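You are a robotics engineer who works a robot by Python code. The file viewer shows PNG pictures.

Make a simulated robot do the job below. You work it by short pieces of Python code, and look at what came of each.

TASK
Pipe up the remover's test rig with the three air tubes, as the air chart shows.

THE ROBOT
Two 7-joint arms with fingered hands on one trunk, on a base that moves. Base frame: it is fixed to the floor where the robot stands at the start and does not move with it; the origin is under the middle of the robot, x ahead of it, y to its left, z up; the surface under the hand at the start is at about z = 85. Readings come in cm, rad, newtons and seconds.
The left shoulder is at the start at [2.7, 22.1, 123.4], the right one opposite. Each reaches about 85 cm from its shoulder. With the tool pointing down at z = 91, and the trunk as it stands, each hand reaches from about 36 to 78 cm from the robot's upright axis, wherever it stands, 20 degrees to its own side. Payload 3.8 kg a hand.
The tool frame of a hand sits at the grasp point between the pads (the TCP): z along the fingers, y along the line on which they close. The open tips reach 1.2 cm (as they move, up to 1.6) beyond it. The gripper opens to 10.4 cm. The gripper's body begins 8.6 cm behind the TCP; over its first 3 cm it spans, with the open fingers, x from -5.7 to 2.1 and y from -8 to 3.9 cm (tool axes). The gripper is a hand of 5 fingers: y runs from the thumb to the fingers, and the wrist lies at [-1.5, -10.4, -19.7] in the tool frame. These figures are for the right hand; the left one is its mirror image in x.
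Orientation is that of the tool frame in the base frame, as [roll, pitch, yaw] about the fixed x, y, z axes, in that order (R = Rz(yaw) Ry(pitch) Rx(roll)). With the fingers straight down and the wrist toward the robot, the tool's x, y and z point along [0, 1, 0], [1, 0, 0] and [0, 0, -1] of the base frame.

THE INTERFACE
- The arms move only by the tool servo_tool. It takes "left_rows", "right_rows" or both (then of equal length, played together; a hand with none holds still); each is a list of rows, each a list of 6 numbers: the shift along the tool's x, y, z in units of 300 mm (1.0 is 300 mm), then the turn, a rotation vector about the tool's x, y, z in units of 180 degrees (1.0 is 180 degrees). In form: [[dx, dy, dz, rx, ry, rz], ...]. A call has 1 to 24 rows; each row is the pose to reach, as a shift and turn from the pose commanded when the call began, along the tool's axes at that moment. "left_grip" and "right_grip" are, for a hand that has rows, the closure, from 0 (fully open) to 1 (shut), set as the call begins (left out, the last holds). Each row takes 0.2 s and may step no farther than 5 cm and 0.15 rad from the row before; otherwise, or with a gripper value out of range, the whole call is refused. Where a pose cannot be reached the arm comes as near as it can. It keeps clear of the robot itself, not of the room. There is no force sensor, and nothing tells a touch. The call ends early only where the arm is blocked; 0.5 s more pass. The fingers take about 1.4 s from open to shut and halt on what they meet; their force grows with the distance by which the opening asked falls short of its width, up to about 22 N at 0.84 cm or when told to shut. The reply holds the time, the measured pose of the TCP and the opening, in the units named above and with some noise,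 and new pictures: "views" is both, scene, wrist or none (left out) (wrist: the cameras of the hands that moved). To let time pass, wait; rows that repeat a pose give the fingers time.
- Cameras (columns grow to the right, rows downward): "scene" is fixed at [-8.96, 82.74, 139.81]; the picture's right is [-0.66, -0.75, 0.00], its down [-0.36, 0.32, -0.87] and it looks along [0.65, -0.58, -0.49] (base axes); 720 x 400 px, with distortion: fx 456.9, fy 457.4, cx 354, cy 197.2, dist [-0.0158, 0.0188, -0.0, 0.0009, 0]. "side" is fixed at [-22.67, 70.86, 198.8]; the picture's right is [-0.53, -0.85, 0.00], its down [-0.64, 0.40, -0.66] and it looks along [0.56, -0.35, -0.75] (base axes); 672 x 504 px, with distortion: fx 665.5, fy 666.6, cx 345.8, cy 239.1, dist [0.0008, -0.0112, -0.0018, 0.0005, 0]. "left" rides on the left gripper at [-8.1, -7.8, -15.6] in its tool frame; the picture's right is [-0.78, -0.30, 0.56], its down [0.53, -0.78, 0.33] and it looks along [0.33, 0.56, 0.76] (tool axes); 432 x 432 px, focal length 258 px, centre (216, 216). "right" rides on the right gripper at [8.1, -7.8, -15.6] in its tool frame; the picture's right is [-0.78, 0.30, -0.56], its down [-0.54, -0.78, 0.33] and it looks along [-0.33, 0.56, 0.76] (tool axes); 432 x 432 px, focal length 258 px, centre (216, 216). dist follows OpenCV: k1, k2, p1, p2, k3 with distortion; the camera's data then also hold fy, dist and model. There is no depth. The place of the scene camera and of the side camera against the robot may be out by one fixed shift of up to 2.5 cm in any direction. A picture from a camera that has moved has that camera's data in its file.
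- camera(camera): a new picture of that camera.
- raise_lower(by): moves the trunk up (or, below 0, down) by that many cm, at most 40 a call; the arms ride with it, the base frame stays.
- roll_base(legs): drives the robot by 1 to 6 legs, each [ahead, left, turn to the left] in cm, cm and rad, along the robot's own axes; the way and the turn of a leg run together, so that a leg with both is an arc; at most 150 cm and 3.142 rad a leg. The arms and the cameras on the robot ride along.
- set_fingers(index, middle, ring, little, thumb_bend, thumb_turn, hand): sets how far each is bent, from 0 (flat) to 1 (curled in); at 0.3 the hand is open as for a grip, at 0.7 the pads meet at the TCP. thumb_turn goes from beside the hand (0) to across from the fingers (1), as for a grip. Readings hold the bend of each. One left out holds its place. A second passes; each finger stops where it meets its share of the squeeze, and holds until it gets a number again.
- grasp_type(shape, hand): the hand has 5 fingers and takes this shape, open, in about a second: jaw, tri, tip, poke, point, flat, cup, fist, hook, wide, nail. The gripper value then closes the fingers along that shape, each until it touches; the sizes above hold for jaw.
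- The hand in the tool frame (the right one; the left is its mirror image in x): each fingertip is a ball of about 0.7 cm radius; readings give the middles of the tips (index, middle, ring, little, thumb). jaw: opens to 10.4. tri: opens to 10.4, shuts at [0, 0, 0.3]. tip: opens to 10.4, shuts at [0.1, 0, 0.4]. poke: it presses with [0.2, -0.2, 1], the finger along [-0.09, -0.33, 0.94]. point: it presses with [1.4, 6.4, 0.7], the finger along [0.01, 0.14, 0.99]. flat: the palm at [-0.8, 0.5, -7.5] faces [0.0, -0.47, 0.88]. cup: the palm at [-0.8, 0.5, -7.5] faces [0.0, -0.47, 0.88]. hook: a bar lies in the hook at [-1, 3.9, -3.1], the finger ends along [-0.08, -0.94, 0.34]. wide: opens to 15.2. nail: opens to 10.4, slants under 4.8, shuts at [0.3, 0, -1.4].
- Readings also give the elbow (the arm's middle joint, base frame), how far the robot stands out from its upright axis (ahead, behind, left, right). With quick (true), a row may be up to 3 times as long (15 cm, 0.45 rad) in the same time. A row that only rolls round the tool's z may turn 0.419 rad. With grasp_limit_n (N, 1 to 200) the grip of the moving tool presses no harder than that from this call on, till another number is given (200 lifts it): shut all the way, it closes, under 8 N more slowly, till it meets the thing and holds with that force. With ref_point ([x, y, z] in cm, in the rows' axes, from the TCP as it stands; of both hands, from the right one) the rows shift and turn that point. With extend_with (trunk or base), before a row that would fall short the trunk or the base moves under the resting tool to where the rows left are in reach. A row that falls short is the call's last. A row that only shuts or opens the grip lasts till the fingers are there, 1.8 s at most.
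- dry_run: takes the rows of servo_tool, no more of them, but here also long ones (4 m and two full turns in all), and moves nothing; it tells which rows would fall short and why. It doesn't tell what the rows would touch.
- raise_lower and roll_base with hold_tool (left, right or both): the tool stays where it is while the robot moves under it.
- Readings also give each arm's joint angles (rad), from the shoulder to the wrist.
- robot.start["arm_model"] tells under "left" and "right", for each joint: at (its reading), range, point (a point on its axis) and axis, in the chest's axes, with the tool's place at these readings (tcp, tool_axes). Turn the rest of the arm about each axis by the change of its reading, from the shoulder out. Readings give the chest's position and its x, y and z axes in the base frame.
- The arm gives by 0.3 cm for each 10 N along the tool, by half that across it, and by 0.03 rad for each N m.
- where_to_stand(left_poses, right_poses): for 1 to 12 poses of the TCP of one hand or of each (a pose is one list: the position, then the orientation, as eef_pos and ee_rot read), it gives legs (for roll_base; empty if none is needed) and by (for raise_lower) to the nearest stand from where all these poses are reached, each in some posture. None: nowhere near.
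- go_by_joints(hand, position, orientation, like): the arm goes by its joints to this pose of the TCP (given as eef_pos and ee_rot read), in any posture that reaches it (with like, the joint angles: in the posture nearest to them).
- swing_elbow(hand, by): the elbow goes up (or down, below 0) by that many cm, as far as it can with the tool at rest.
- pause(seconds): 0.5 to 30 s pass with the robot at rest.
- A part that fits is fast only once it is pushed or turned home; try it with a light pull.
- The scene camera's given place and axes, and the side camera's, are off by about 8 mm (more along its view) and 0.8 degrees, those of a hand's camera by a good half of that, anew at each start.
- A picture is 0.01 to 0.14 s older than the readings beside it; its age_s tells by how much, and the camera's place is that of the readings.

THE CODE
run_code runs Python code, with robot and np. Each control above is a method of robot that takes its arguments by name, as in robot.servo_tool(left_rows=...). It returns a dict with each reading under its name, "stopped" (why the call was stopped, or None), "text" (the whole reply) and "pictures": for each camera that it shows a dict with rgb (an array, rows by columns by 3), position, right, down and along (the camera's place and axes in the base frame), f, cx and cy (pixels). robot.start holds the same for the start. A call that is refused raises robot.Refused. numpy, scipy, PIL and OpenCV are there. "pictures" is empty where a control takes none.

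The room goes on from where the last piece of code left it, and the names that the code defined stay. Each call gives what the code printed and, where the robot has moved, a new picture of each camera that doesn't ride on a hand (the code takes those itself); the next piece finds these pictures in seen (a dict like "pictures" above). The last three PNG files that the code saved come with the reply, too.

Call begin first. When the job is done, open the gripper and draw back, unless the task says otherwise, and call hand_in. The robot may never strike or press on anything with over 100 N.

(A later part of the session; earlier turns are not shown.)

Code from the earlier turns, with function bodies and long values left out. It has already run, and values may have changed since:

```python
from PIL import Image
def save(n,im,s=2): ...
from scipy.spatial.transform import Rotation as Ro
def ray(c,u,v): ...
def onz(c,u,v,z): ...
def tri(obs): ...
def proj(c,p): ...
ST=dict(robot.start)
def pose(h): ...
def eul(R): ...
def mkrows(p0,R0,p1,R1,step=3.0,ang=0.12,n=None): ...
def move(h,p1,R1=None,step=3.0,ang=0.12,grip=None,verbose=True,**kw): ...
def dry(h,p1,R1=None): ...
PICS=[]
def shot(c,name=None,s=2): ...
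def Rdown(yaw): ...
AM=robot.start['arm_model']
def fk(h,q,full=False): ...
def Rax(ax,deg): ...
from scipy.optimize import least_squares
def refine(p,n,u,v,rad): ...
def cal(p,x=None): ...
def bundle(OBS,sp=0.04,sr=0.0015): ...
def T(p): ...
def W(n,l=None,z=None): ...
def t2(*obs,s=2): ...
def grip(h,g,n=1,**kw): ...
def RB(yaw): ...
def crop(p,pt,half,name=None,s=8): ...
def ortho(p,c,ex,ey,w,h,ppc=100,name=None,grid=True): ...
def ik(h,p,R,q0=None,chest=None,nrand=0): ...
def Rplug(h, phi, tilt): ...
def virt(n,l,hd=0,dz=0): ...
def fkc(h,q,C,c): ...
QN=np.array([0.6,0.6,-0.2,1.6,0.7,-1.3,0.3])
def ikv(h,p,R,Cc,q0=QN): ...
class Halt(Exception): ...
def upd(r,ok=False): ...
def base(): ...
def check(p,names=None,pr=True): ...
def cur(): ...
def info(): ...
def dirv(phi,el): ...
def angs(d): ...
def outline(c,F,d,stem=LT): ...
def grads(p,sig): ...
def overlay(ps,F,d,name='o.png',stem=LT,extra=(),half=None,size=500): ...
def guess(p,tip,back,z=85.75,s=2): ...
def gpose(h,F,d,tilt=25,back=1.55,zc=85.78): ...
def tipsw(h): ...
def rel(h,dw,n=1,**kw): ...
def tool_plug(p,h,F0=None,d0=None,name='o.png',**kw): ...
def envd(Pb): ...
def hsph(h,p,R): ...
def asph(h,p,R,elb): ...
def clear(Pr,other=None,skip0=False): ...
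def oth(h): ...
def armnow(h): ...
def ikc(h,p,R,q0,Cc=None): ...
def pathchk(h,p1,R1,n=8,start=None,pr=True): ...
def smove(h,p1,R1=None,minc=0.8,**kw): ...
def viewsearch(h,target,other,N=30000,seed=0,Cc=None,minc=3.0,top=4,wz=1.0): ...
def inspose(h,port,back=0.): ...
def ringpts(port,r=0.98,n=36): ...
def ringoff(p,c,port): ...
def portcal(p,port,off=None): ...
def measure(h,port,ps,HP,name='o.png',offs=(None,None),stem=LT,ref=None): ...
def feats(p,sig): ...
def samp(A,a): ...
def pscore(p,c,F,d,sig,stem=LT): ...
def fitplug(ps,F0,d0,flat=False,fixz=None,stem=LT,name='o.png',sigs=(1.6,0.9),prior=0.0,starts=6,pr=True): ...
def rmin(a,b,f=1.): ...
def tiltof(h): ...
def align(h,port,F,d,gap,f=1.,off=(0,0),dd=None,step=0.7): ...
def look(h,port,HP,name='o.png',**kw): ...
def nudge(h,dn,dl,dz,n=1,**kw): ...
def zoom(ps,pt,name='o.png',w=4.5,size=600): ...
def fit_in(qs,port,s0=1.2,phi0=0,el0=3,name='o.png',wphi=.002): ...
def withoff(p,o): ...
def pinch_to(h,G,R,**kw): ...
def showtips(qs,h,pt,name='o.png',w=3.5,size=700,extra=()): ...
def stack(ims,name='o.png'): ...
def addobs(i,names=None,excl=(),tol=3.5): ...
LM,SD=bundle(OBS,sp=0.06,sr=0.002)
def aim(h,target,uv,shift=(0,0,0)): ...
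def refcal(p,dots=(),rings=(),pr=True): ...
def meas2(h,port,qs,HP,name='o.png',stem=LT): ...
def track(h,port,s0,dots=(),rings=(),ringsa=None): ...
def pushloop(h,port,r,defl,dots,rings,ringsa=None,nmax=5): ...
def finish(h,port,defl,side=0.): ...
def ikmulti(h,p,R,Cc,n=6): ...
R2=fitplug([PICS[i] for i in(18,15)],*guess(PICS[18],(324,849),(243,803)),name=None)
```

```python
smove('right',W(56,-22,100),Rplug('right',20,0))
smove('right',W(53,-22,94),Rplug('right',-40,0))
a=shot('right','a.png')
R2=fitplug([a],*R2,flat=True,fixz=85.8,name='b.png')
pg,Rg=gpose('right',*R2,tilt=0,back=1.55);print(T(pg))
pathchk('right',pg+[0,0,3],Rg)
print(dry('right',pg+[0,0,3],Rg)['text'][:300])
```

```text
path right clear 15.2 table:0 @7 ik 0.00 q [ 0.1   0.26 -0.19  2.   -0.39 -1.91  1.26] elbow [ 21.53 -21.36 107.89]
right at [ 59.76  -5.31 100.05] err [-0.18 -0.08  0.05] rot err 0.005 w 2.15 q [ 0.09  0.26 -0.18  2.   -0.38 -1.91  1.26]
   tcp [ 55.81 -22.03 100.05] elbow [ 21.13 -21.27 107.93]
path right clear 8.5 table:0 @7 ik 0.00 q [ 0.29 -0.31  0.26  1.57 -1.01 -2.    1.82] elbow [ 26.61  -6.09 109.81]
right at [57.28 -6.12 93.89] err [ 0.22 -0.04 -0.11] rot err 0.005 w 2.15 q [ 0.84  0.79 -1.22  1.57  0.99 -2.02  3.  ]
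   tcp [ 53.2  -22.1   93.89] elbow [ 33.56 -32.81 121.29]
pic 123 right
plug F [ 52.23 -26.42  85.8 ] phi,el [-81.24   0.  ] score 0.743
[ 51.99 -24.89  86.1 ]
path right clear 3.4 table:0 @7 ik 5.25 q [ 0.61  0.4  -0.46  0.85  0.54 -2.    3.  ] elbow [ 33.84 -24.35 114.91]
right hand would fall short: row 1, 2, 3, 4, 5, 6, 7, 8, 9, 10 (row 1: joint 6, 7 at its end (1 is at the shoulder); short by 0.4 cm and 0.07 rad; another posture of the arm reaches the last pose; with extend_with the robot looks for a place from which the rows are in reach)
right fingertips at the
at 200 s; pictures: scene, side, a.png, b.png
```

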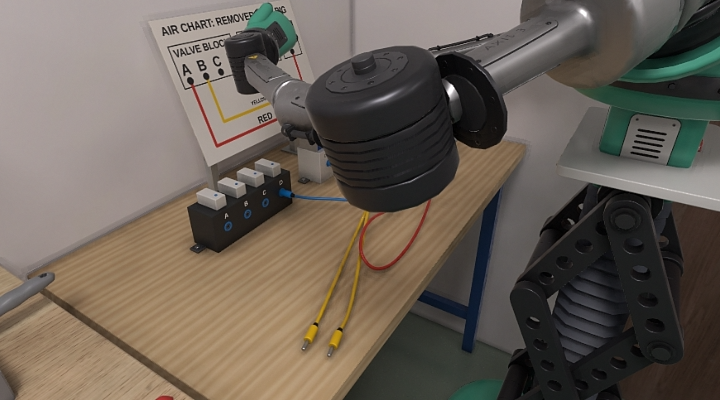

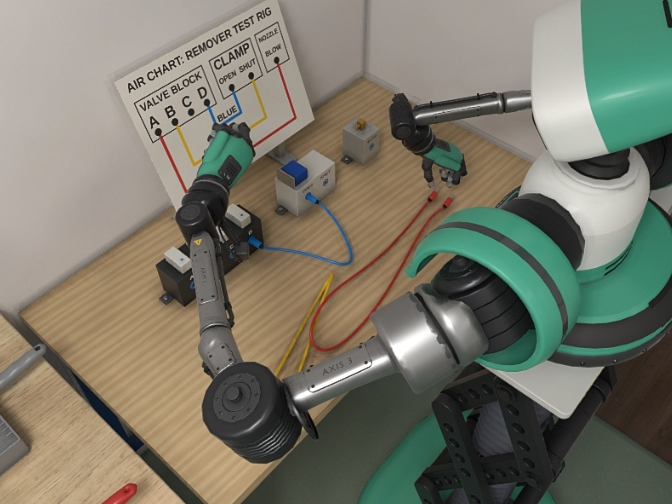

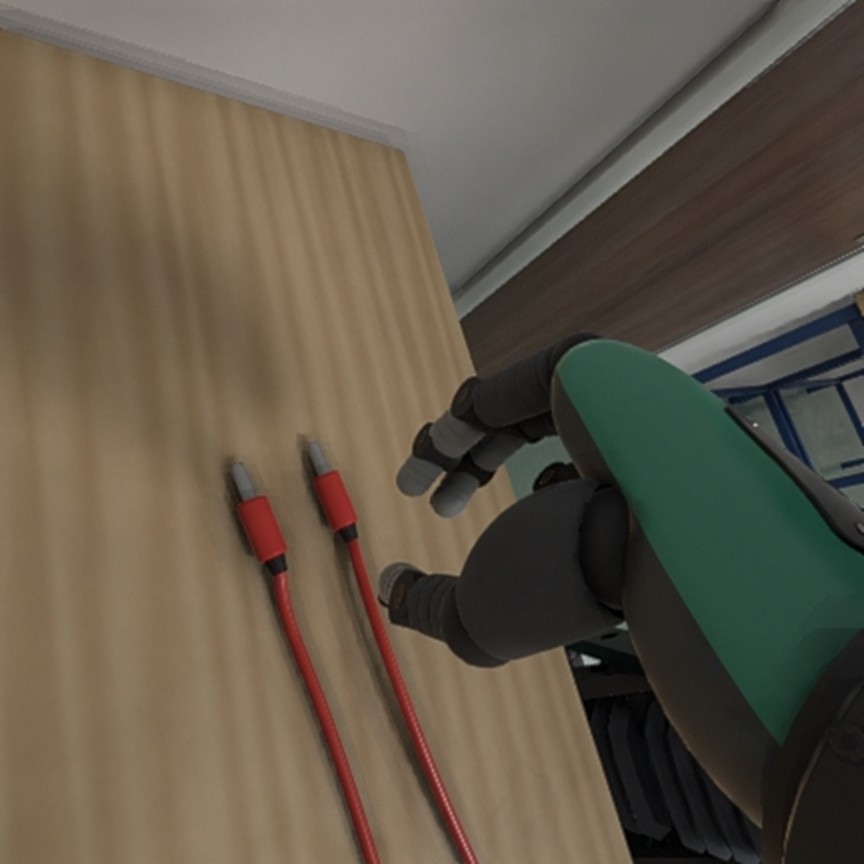

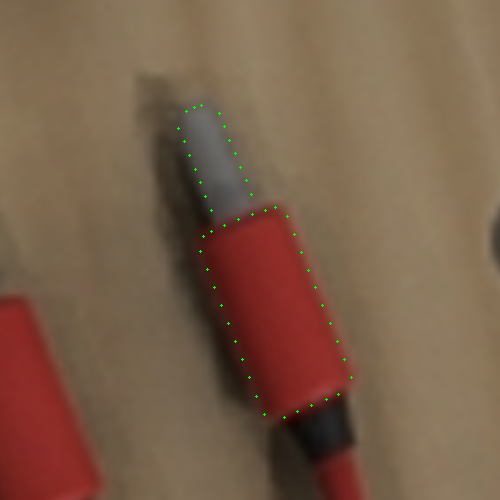

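```python
def jchk(h,q1,n=12):
    q0=np.array(ST[h+'_joint angles']);o=armnow(oth(h));w=(99,'');zs=[]
    for i in range(n+1):
        p,R,pts=fkc(h,q0+(q1-q0)*i/n,*cur());c=clear(asph(h,p,R,T(pts[3])),o);zs.append(T(p))
        if c[0]<w[0]:w=c
    print('joint path clear',w,'tcp min',np.min(zs,0),'max',np.max(zs,0));return w[0]
ph=pg+[0,0,8]
q1,e,el=ikc('right',ph,Rg,np.array([0.57,-0.29,0.68,1.2,-0.94,-1.98,2.42]));print(q1,e,el)
q2,e,el=ikc('right',pg,Rg,q1);print(q2,e,el)
jchk('right',q1)
```

```text
[ 0.7  -0.4   0.89  1.31 -1.24 -2.    2.26] 1.3090519343672922 [ 35.14  -5.1  115.77]
[ 0.66 -0.36  0.95  1.13 -1.17 -1.85  2.4 ] 0.00023395962302853984 [ 34.41  -6.27 114.61]
joint path clear (np.float64(7.082582317172819), 'table:0') tcp min [ 52.7  -29.43  93.38] max [ 74.02 -17.48 113.67]
at 200 s; pictures: none, as the robot has not moved
```

```python
for phi in(-50,-55,-60,-65,-70):
    R_=Rplug('right',phi,0)
    print(phi,dry('right',pg,R_)['text'][:160].split('\n')[0], ikc('right',pg,R_,np.array(ST['right_joint angles'])))
```

```text
-50 every row is in reach (array([ 0.65,  0.7 , -1.08,  1.32,  0.86, -1.89,  3.  ]), np.float64(0.0004350989622344672), array([ 31.69, -31.09, 117.64]))
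-55 every row is in reach (array([ 0.57,  0.64, -0.9 ,  1.29,  0.77, -1.96,  3.  ]), np.float64(0.0007870419731205465), array([ 30.82, -29.9 , 115.94]))
-60 right hand would fall short: row 2, 3, 4, 5, 6, 7, 8 (row 2: joint 6, 7 at its end (1 is at the shoulder); short by 0.7 cm and 0.035 rad; another posture of the (array([ 0.51,  0.58, -0.75,  1.25,  0.68, -2.  ,  3.  ]), np.float64(0.13139978102298477), array([ 30.27, -28.61, 114.61]))
-65 right hand would fall short: row 1, 2, 3, 4, 5, 6, 7, 8, 9, 10 (row 1: joint 6, 7 at its end (1 is at the shoulder); short by 0.5 cm and 0.035 rad; another post (array([ 0.5 ,  0.54, -0.67,  1.18,  0.65, -2.  ,  3.  ]), np.float64(0.988259865749906), array([ 30.41, -27.63, 114.08]))
-70 right hand would fall short: row 1, 2, 3, 4, 5, 6, 7, 8, 9, 10 (row 1: joint 6, 7 at its end (1 is at the shoulder); short by 0.6 cm and 0.052 rad; another post (array([ 0.49,  0.48, -0.58,  1.1 ,  0.59, -2.  ,  3.  ]), np.float64(1.7703747910058996), array([ 30.69, -26.45, 113.59]))
at 200 s; pictures: scene, side
```

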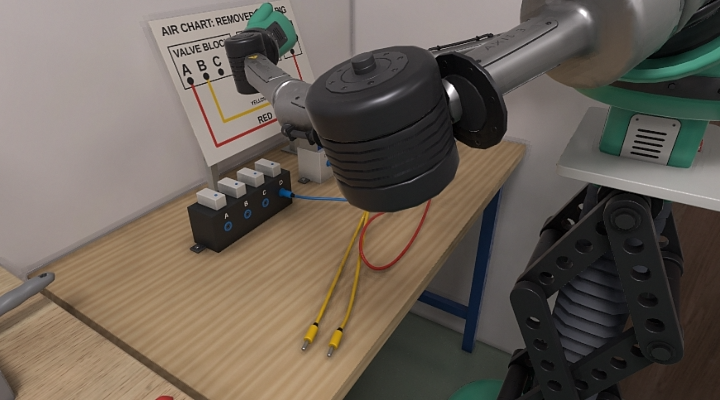

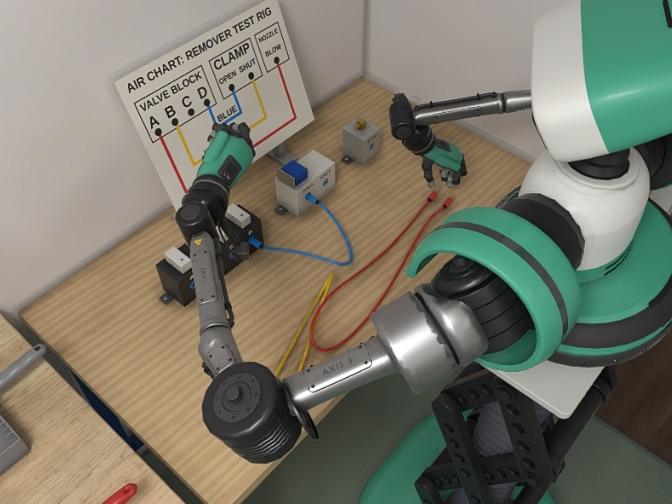

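```python
grip('right',0.70)
R_=Rplug('right',-54,0)
smove('right',pg+[0,0,3],Rplug('right',-48,0),step=2,ang=.06)
move('right',pg+[0,0,.5],R_,step=.8,ang=.04)
move('right',pg+[0,0,.05],R_,step=.3)
a0=shot('right')
grip('right',1.0,grasp_limit_n=4);a1=shot('right')
grip('right',1.0,n=2,grasp_limit_n=10);a2=shot('right');print(ST['right_fingertips'])
def handcrops(ps,name='o.png'):
    ims=[np.array(Image.fromarray(p['rgb']).crop((150,215,250,315) if p['cam']=='right' else (182,225,282,325)).resize((600,600),Image.BICUBIC)) for p in ps]
    Image.fromarray(np.hstack(ims)).save(name)
handcrops([a0,a1,a2])
```

```text
right w 2.88 bend [0.58, 0.58, 0.95, 0.96, 0.59, 1.0]
path right clear 3.4 table:0 @7 ik 0.15 q [ 0.67  0.75 -1.06  1.43  0.88 -1.96  3.  ] elbow [ 31.41 -32.33 118.61]
right at [56.63 -9.14 89.23] err [-0.28  0.    0.13] rot err 0.006 w 2.88 q [ 0.68  0.76 -1.09  1.45  0.9  -1.96  3.01]
   tcp [ 51.72 -24.81  89.23] elbow [ 31.38 -32.69 118.95]
right at [57.02 -9.21 86.71] err [ 0.11 -0.07  0.11] rot err 0.008 w 2.88 q [ 0.6   0.68 -0.96  1.31  0.83 -1.95  3.02]
right at [57.   -9.06 86.24] err [0.09 0.08 0.09] rot err 0.011 w 2.96 q [ 0.6   0.67 -0.96  1.31  0.82 -1.93  3.01]
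pic 124 right
right w 0.94 bend [0.64, 0.66, 0.95, 0.96, 0.66, 1.0]
pic 125 right
right w 0.67 bend [0.67, 0.69, 0.99, 1.0, 0.66, 1.0]
pic 126 right
[[0.88, 1.1, 0.38], [-0.9, 0.77, 0.34], [-2.58, -0.71, -6.13], [-3.53, -0.67, -6.71], [-0.04, -1.46, 0.26]]
at 206 s; pictures: scene, side, o.png
```

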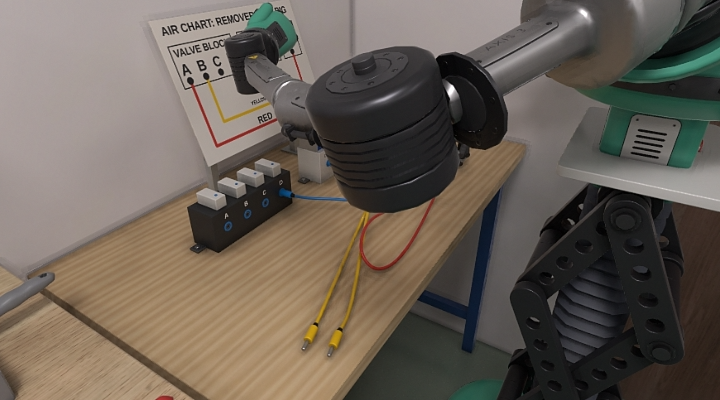

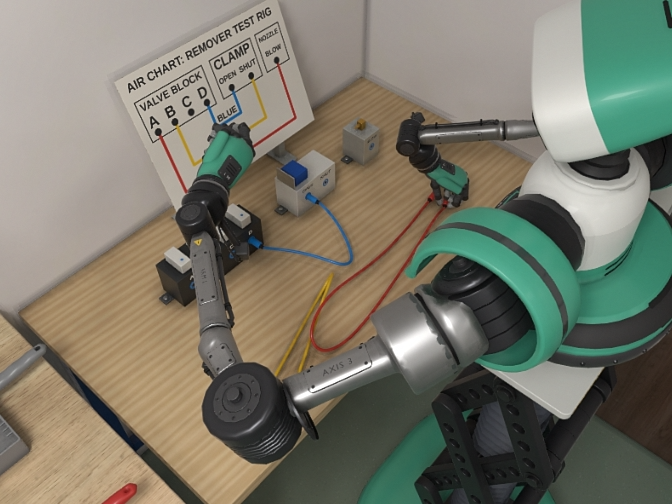

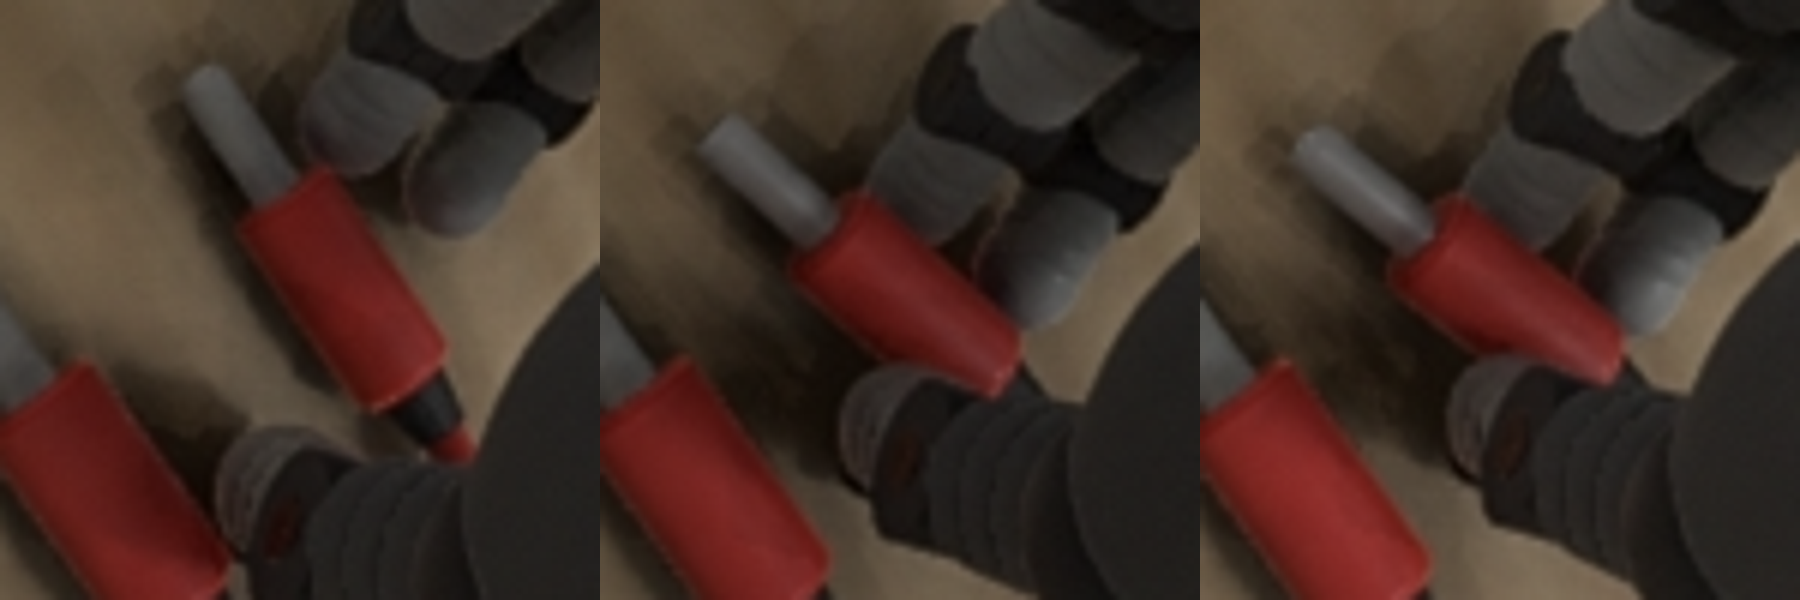

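```python
move('right',pg+W(0.5,0,4.5),Rplug('right',-46,0),step=1.2,ang=.05)
a0=shot('right')
smove('right',W(62,-27,91),Rplug('right',-10,0),step=1.5,ang=.08)
a=shot('right','a.png');handcrops([a2,a0,a])
```

```text
right at [57.3  -9.03 90.16] err [-0.09 -0.03 -0.44] rot err 0.007 w 0.66 q [ 0.64  0.74 -1.    1.46  0.83 -2.01  2.96]
pic 127 right
path right clear 4.1 table:0 @2 ik 0.00 q [ 0.84  0.71 -1.2   1.31  0.61 -1.75  2.34] elbow [ 34.62 -31.14 120.79]
right at [67.17 -8.17 91.18] err [0.06 0.16 0.18] rot err 0.003 w 0.66 q [ 0.83  0.7  -1.17  1.32  0.59 -1.77  2.33]
   tcp [ 62.1  -26.87  91.18] elbow [ 34.51 -31.1  120.47]
pic 128 right
at 209 s; pictures: scene, side, a.png, o.png
```

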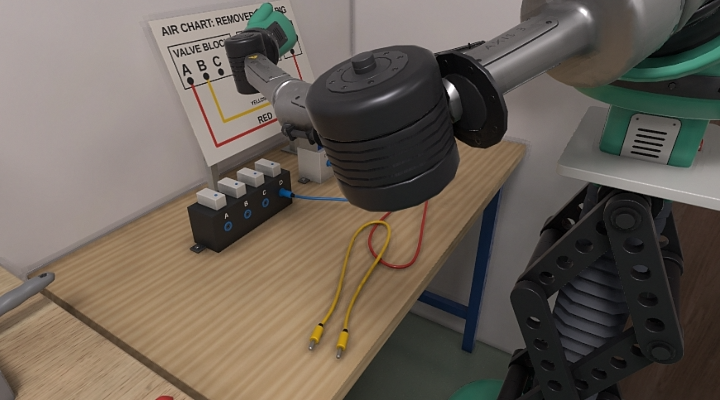

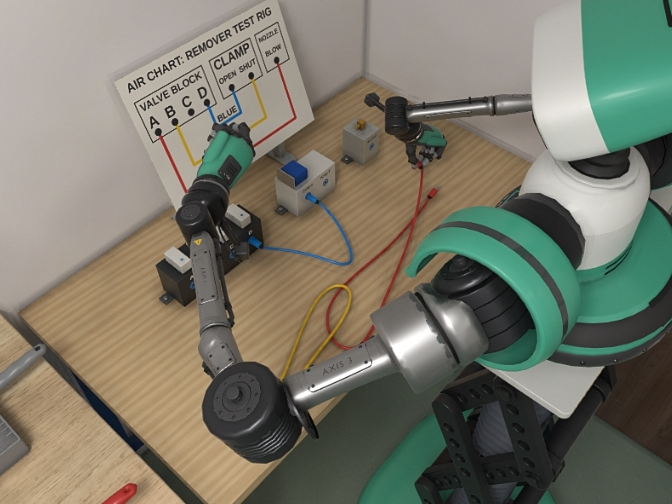

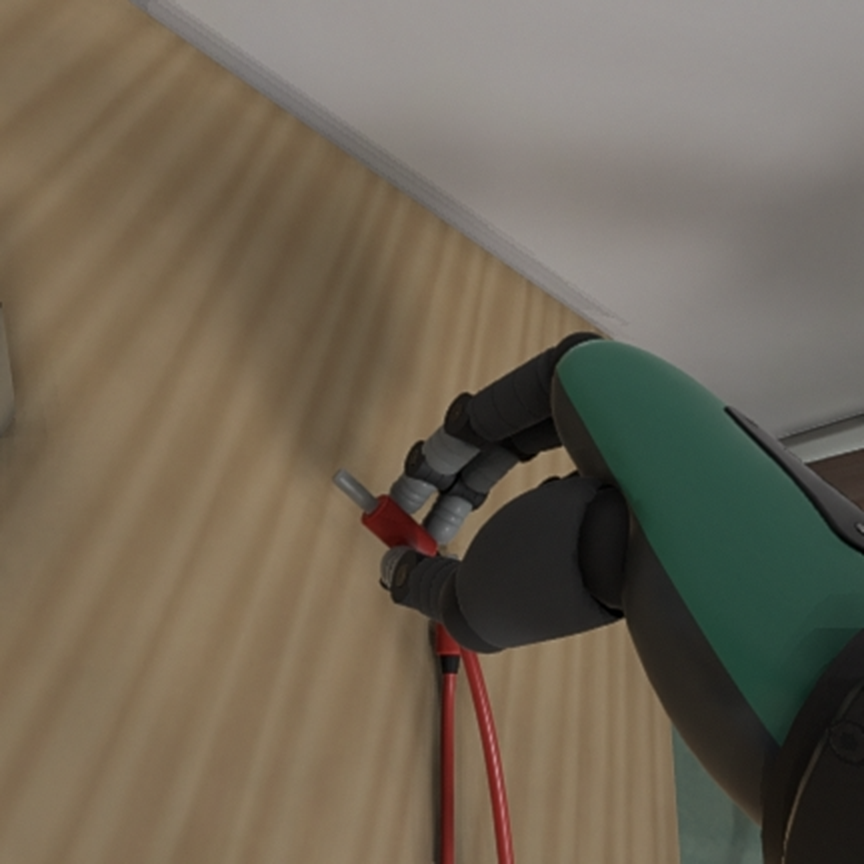

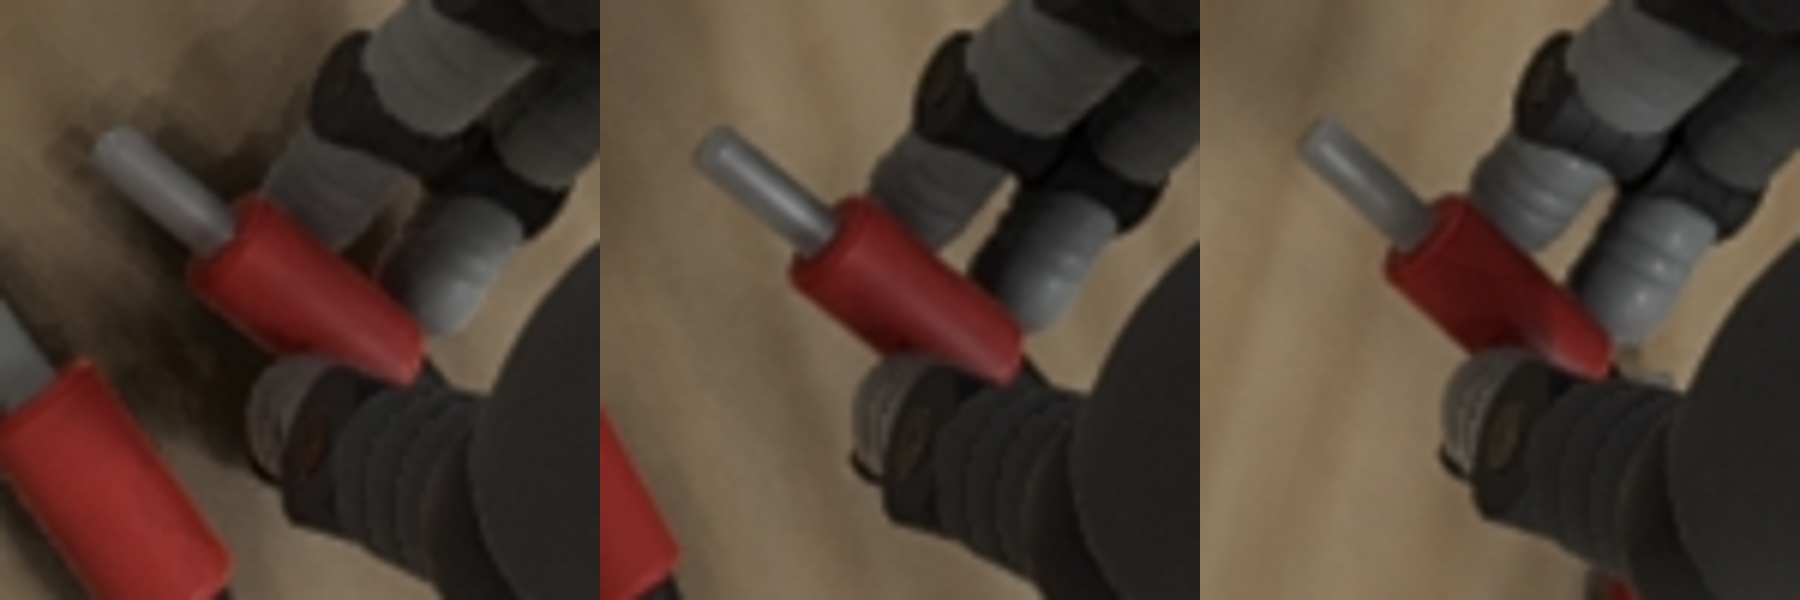

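```python
Image.fromarray(seen['scene']['rgb']).crop((300,190,460,370)).resize((960,1080),Image.BICUBIC).save('a.png')
Image.fromarray(seen['side']['rgb']).crop((270,170,470,390)).resize((1000,1100),Image.BICUBIC).save('b.png')
```

```text
at 209 s; pictures: a.png, b.png
```

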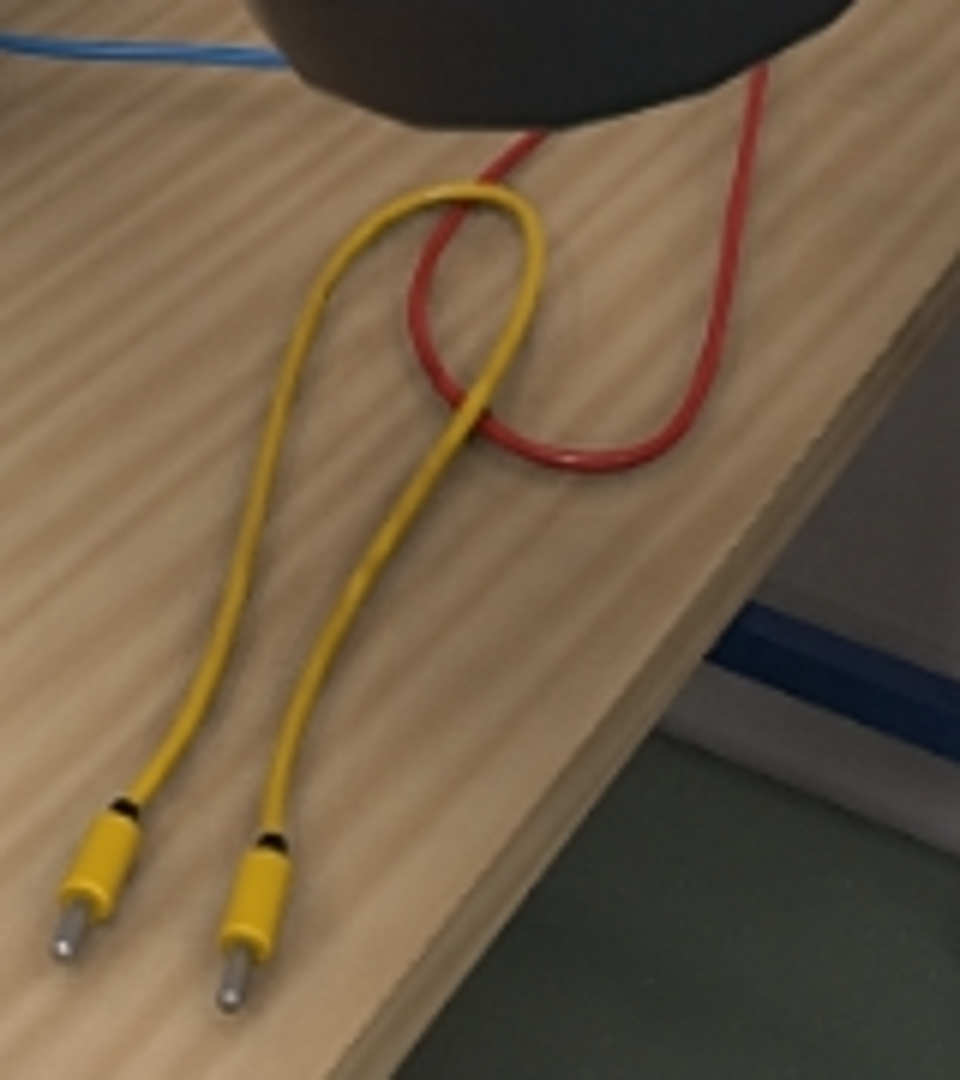

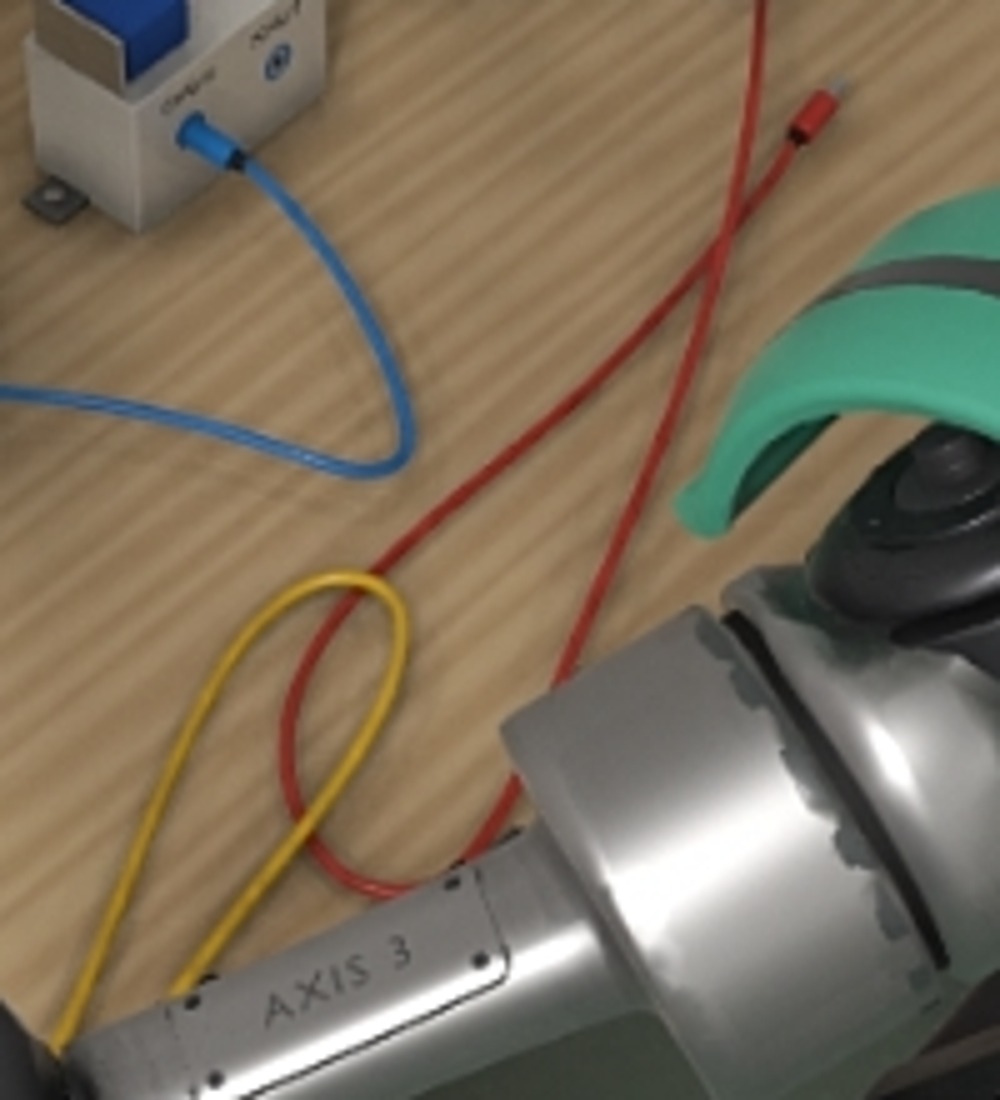

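```python
smove('right',W(53,-29,90),Rplug('right',-40,0),step=1.5,ang=.08)
smove('right',W(50,-39,89),Rplug('right',-48,0),step=1.2,ang=.06)
a=shot('right','a.png')
```

```text
path right clear 3.8 table:0 @7 ik 0.00 q [ 0.63  0.82 -1.01  1.45  0.78 -1.93  2.79] elbow [ 30.27 -33.85 119.39]
right at [ 58.84 -12.9   90.04] err [-0.2  -0.11  0.04] rot err 0.005 w 0.83 q [ 0.64  0.83 -1.02  1.46  0.79 -1.93  2.79]
   tcp [ 52.77 -29.04  90.04] elbow [ 30.19 -34.03 119.49]
path right clear 2.8 table:0 @7 ik 0.00 q [ 0.56  0.99 -0.96  1.37  0.87 -1.8   2.73] elbow [ 27.19 -37.38 121.71]
right at [ 59.2  -23.25  89.  ] err [ 0.2  -0.02  0.  ] rot err 0.006 w 0.58 q [ 0.58  0.99 -0.97  1.37  0.87 -1.8   2.73]
   tcp [ 50.19 -39.07  89.  ] elbow [ 27.29 -37.48 121.78]
pic 129 right
at 214 s; pictures: scene, side, a.png
```

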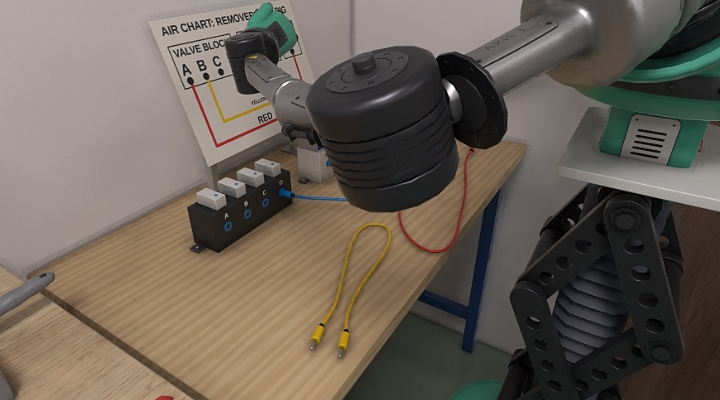

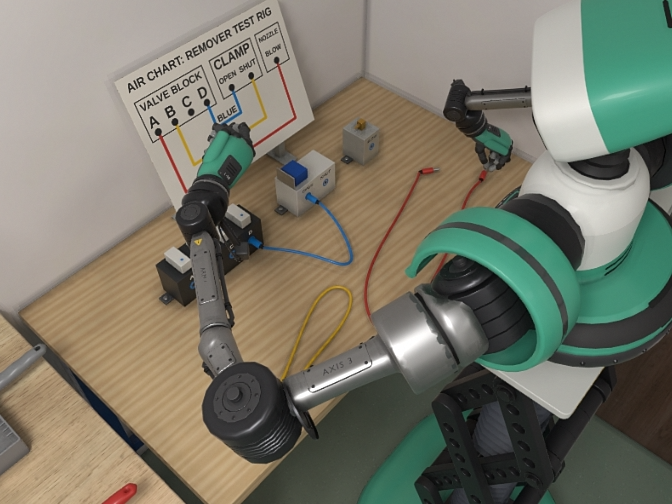

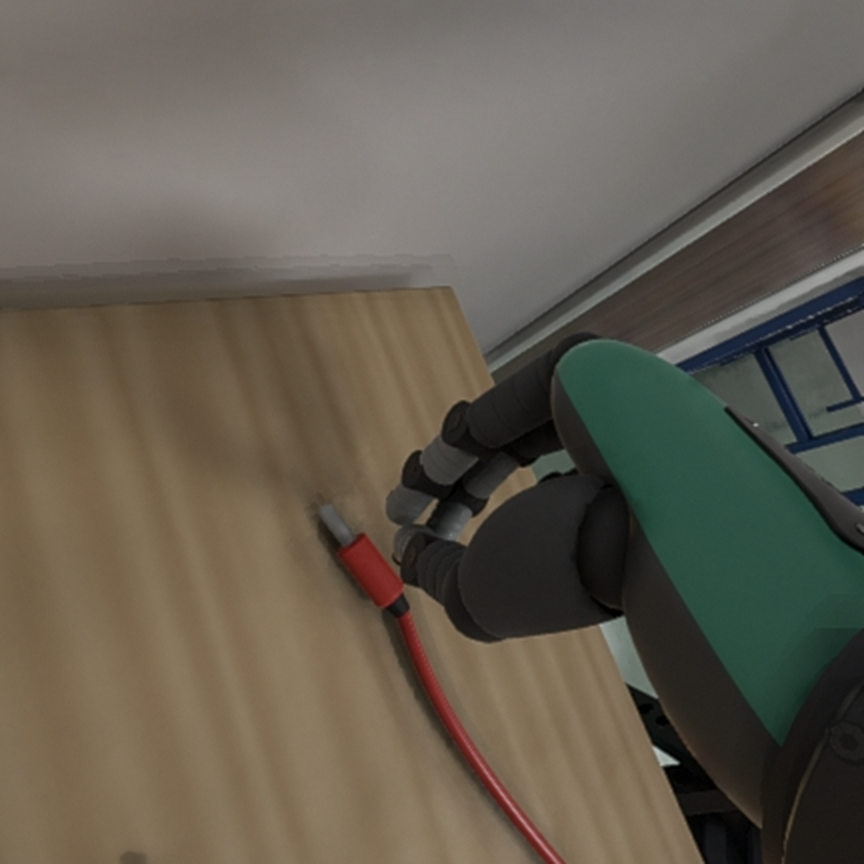

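```python
R2=fitplug([a],*guess(a,(324,506),(404,616),z=85.8),flat=True,fixz=85.8,name=None)
grip('right',0.75,grasp_limit_n=200)
smove('right',W(56,-30,98),Rplug('right',-10,0))
smove('right',W(60,-25,110),Rplug('right',45,0))
r=upd(robot.raise_lower(by=-12));info()
upd(robot.grasp_type(shape='tip',hand='right'));grip('right',0.72)
a=shot('right','a.png')
```

```text
plug F [ 51.44 -39.63  85.8 ] phi,el [-72.38   0.  ] score 0.748
right w 2.57 bend [0.6, 0.6, 0.95, 0.96, 0.61, 1.0]
path right clear 4.9 table:0 @2 ik 0.00 q [ 0.76  1.   -1.07  1.74  0.69 -1.91  2.37] elbow [ 29.41 -37.5  123.6 ]
right at [ 62.24 -13.05  98.1 ] err [ 0.03 -0.15  0.1 ] rot err 0.007 w 2.59 q [ 0.76  1.   -1.08  1.74  0.69 -1.91  2.38]
   tcp [ 55.99 -30.15  98.1 ] elbow [ 29.27 -37.42 123.71]
path right clear 5.3 wall:12 @8 ik 0.00 q [ 0.94  1.22 -1.06  2.09  0.7  -1.61  1.59] elbow [ 27.11 -40.75 129.73]
right at [ 64.5   -6.95 109.95] err [-0.12  0.02 -0.05] rot err 0.002 w 2.59 q [ 0.91  1.21 -1.03  2.09  0.69 -1.62  1.58]
   tcp [ 59.89 -24.94 109.95] elbow [ 27.24 -40.81 129.12]
   left tcp [ 72.56  21.44 109.85] elbow [ 29.52  54.69 113.04] w 3.17
   right tcp [ 60.03 -25.03  98.1 ] elbow [ 26.89 -39.76 112.38] w 2.59
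right w 2.68 bend [0.59, 0.93, 0.95, 0.96, 0.6, 1.0]
pic 130 right
at 225 s; pictures: scene, side, a.png
```

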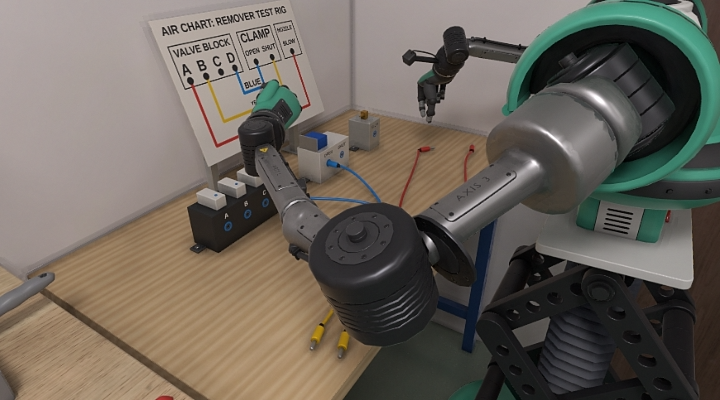

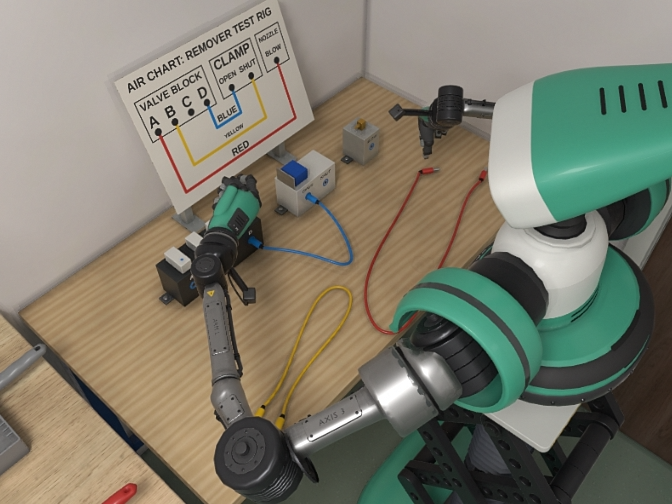

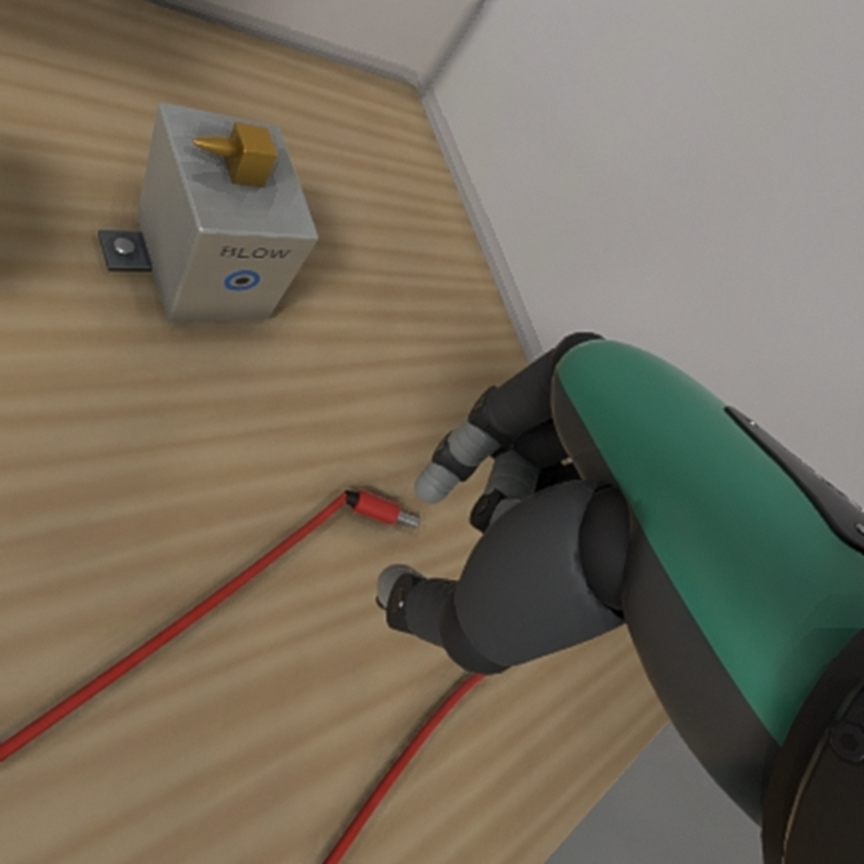

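```python
R1=fitplug([a],*guess(a,(419,523),(346,497),z=85.8),flat=True,fixz=85.8,name=None)
def rpose(F,d,back=1.35,z=86.08):
    G=F-back*d;G[2]=z;return G,Rplug('right',angs(d)[0]+180,0)
pg,Rg=rpose(*R1)
smove('right',pg+[0,0,4],Rg)
a=shot('right');R1=fitplug([a],*R1,flat=True,fixz=85.8,name='a.png');pg,Rg=rpose(*R1)
move('right',pg+[0,0,.6],Rg,step=1.2);move('right',pg,Rg,step=.3)
a0=shot('right');grip('right',1.0,grasp_limit_n=200);a1=shot('right')
nudge('right',0,0,2.5,n=3);a2=shot('right');handcrops([a0,a1,a2]);print(ST['right_fingertips'])
```

```text
plug F [ 61.28 -31.75  85.8 ] phi,el [-124.69    0.  ] score 0.744
path right clear 4.6 wall:12 @8 ik 0.00 q [ 0.4   1.24 -0.6   1.97  0.57 -1.27  1.31] elbow [ 23.79 -41.36 113.83]
right at [ 68.16 -11.88  89.95] err [-0.02 -0.08 -0.13] rot err 0.007 w 2.7 q [ 0.38  1.24 -0.58  1.97  0.56 -1.26  1.31]
   tcp [ 62.   -30.71  89.95] elbow [ 23.69 -41.54 113.3 ]
pic 131 right
plug F [ 61.33 -31.69  85.8 ] phi,el [-124.34    0.  ] score 0.714
right at [ 68.23 -11.55  86.81] err [0.02 0.18 0.13] rot err 0.004 w 2.7 q [ 0.36  1.18 -0.62  1.91  0.49 -1.22  1.31]
right at [ 68.32 -11.63  86.11] err [0.11 0.1  0.03] rot err 0.003 w 2.75 q [ 0.35  1.18 -0.62  1.9   0.48 -1.21  1.31]
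pic 132 right
right w 1.4 bend [0.63, 0.93, 0.95, 0.96, 0.65, 1.0]
pic 133 right
moved [0.09 0.05 2.34] tcp [ 62.11 -30.65  88.54] w 0.91
pic 134 right
[[0.03, 1.08, 0.45], [-0.85, -0.29, -5.4], [-2.54, -0.7, -6.17], [-3.59, -0.79, -6.83], [-0.18, -1.02, 0.2]]
at 230 s; pictures: scene, side, a.png, o.png
```

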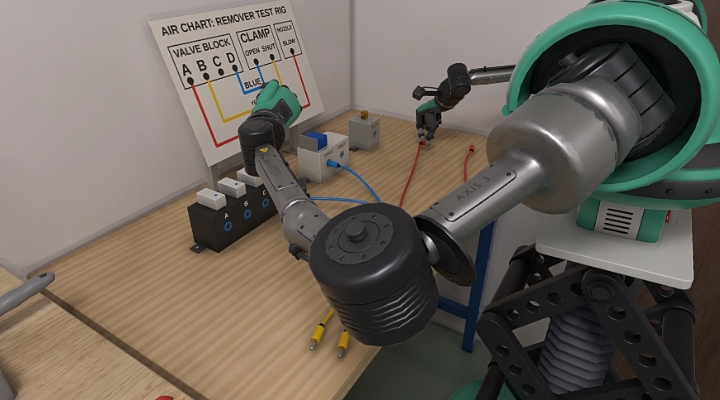

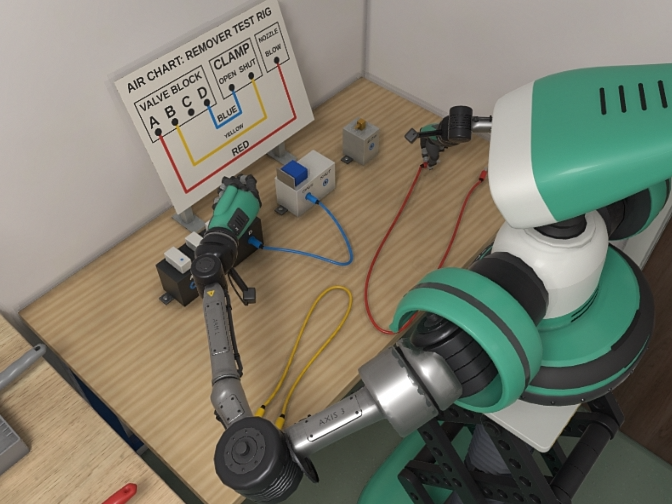

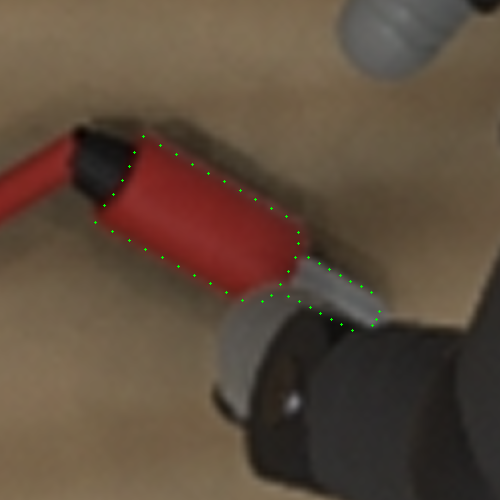

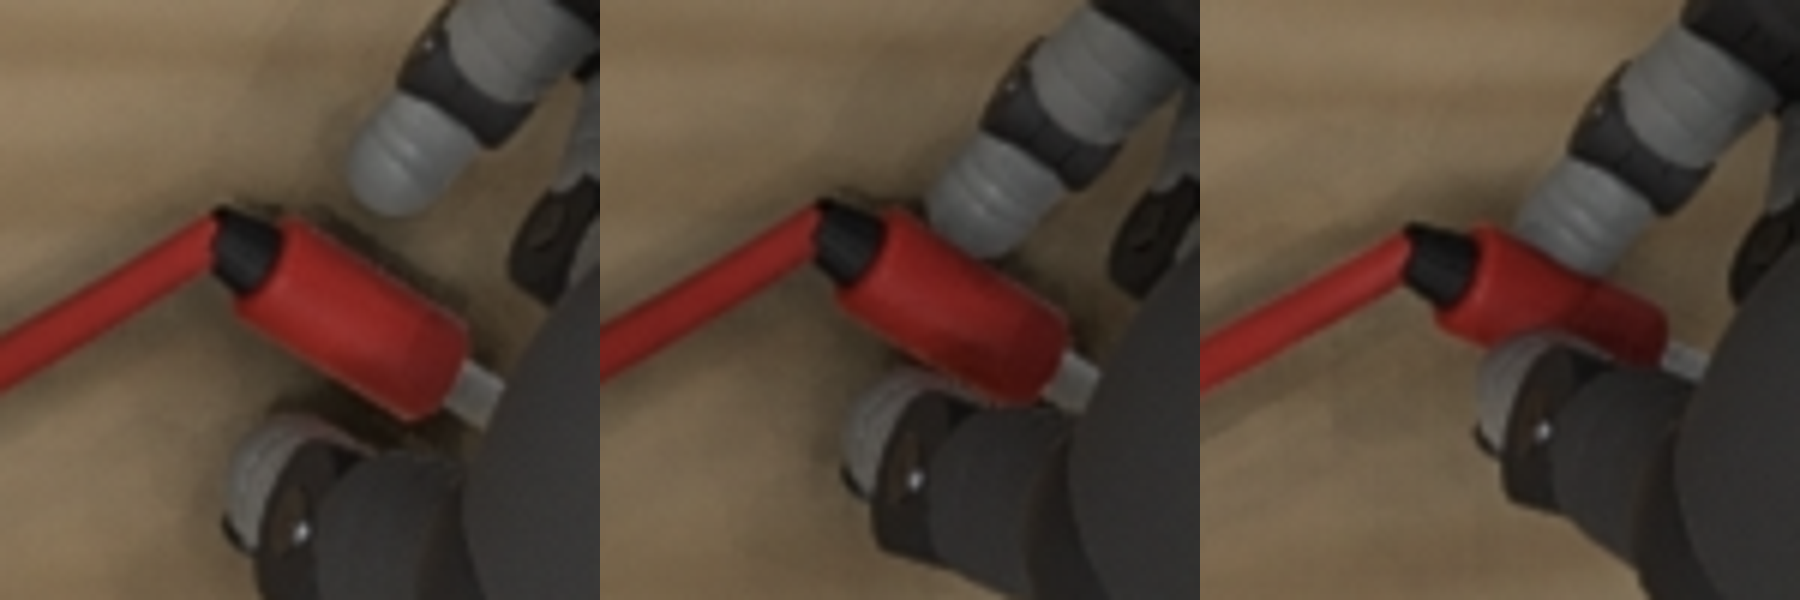

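```python
nudge('right',0,0,-2.1,n=3);grip('right',0.76)
nudge('right',0,0,2,n=2)
a=shot('right');R1=fitplug([a],*R1,flat=True,fixz=85.8,name=None);pg,Rg=rpose(*R1,z=86.15)
move('right',pg+[0,0,.6],Rg,step=1.2);move('right',pg,Rg,step=.3)
a0=shot('right');grip('right',1.0);grip('right',1.0,n=3);a1=shot('right');print(ST['right_fingertips'],T(pose('right')[0]))
nudge('right',0,0,2.5,n=3);a2=shot('right');handcrops([a0,a1,a2]);print(ST['right_fingertips'])
```

```text
moved [ 0.12 -0.1  -2.2 ] tcp [ 62.23 -30.74  86.34] w 0.9
right w 2.53 bend [0.6, 0.94, 0.96, 0.97, 0.61, 1.0]
moved [-0.07  0.15  2.07] tcp [ 62.14 -30.61  88.43] w 2.5
pic 135 right
plug F [ 61.52 -31.92  85.8 ] phi,el [-119.49    0.  ] score 0.719
right at [ 68.24 -12.    86.81] err [-0.11 -0.13  0.06] rot err 0.003 w 2.5 q [ 0.33  1.22 -0.6   1.92  0.52 -1.14  1.24]
right at [ 68.37 -11.81  86.2 ] err [0.02 0.06 0.05] rot err 0.002 w 2.49 q [ 0.34  1.2  -0.61  1.9   0.51 -1.14  1.24]
pic 136 right
right w 0.36 bend [0.66, 0.97, 0.99, 1.0, 0.67, 1.0]
right w 0.37 bend [0.66, 1.0, 1.0, 1.0, 0.67, 1.0]
pic 137 right
[[0.18, 1.15, 0.49], [-0.92, -0.18, -5.71], [-2.57, -0.68, -6.5], [-3.67, -0.6, -6.98], [0.03, -1.15, 0.29]] [ 62.48 -30.67  86.31]
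moved [-0.09 -0.    2.19] tcp [ 62.39 -30.67  88.5 ] w 0.39
pic 138 right
[[0.18, 1.15, 0.49], [-0.9, -0.22, -5.86], [-2.51, -0.53, -6.54], [-3.65, -0.44, -7.12], [0.03, -1.15, 0.29]]
at 239 s; pictures: scene, side, o.png
```

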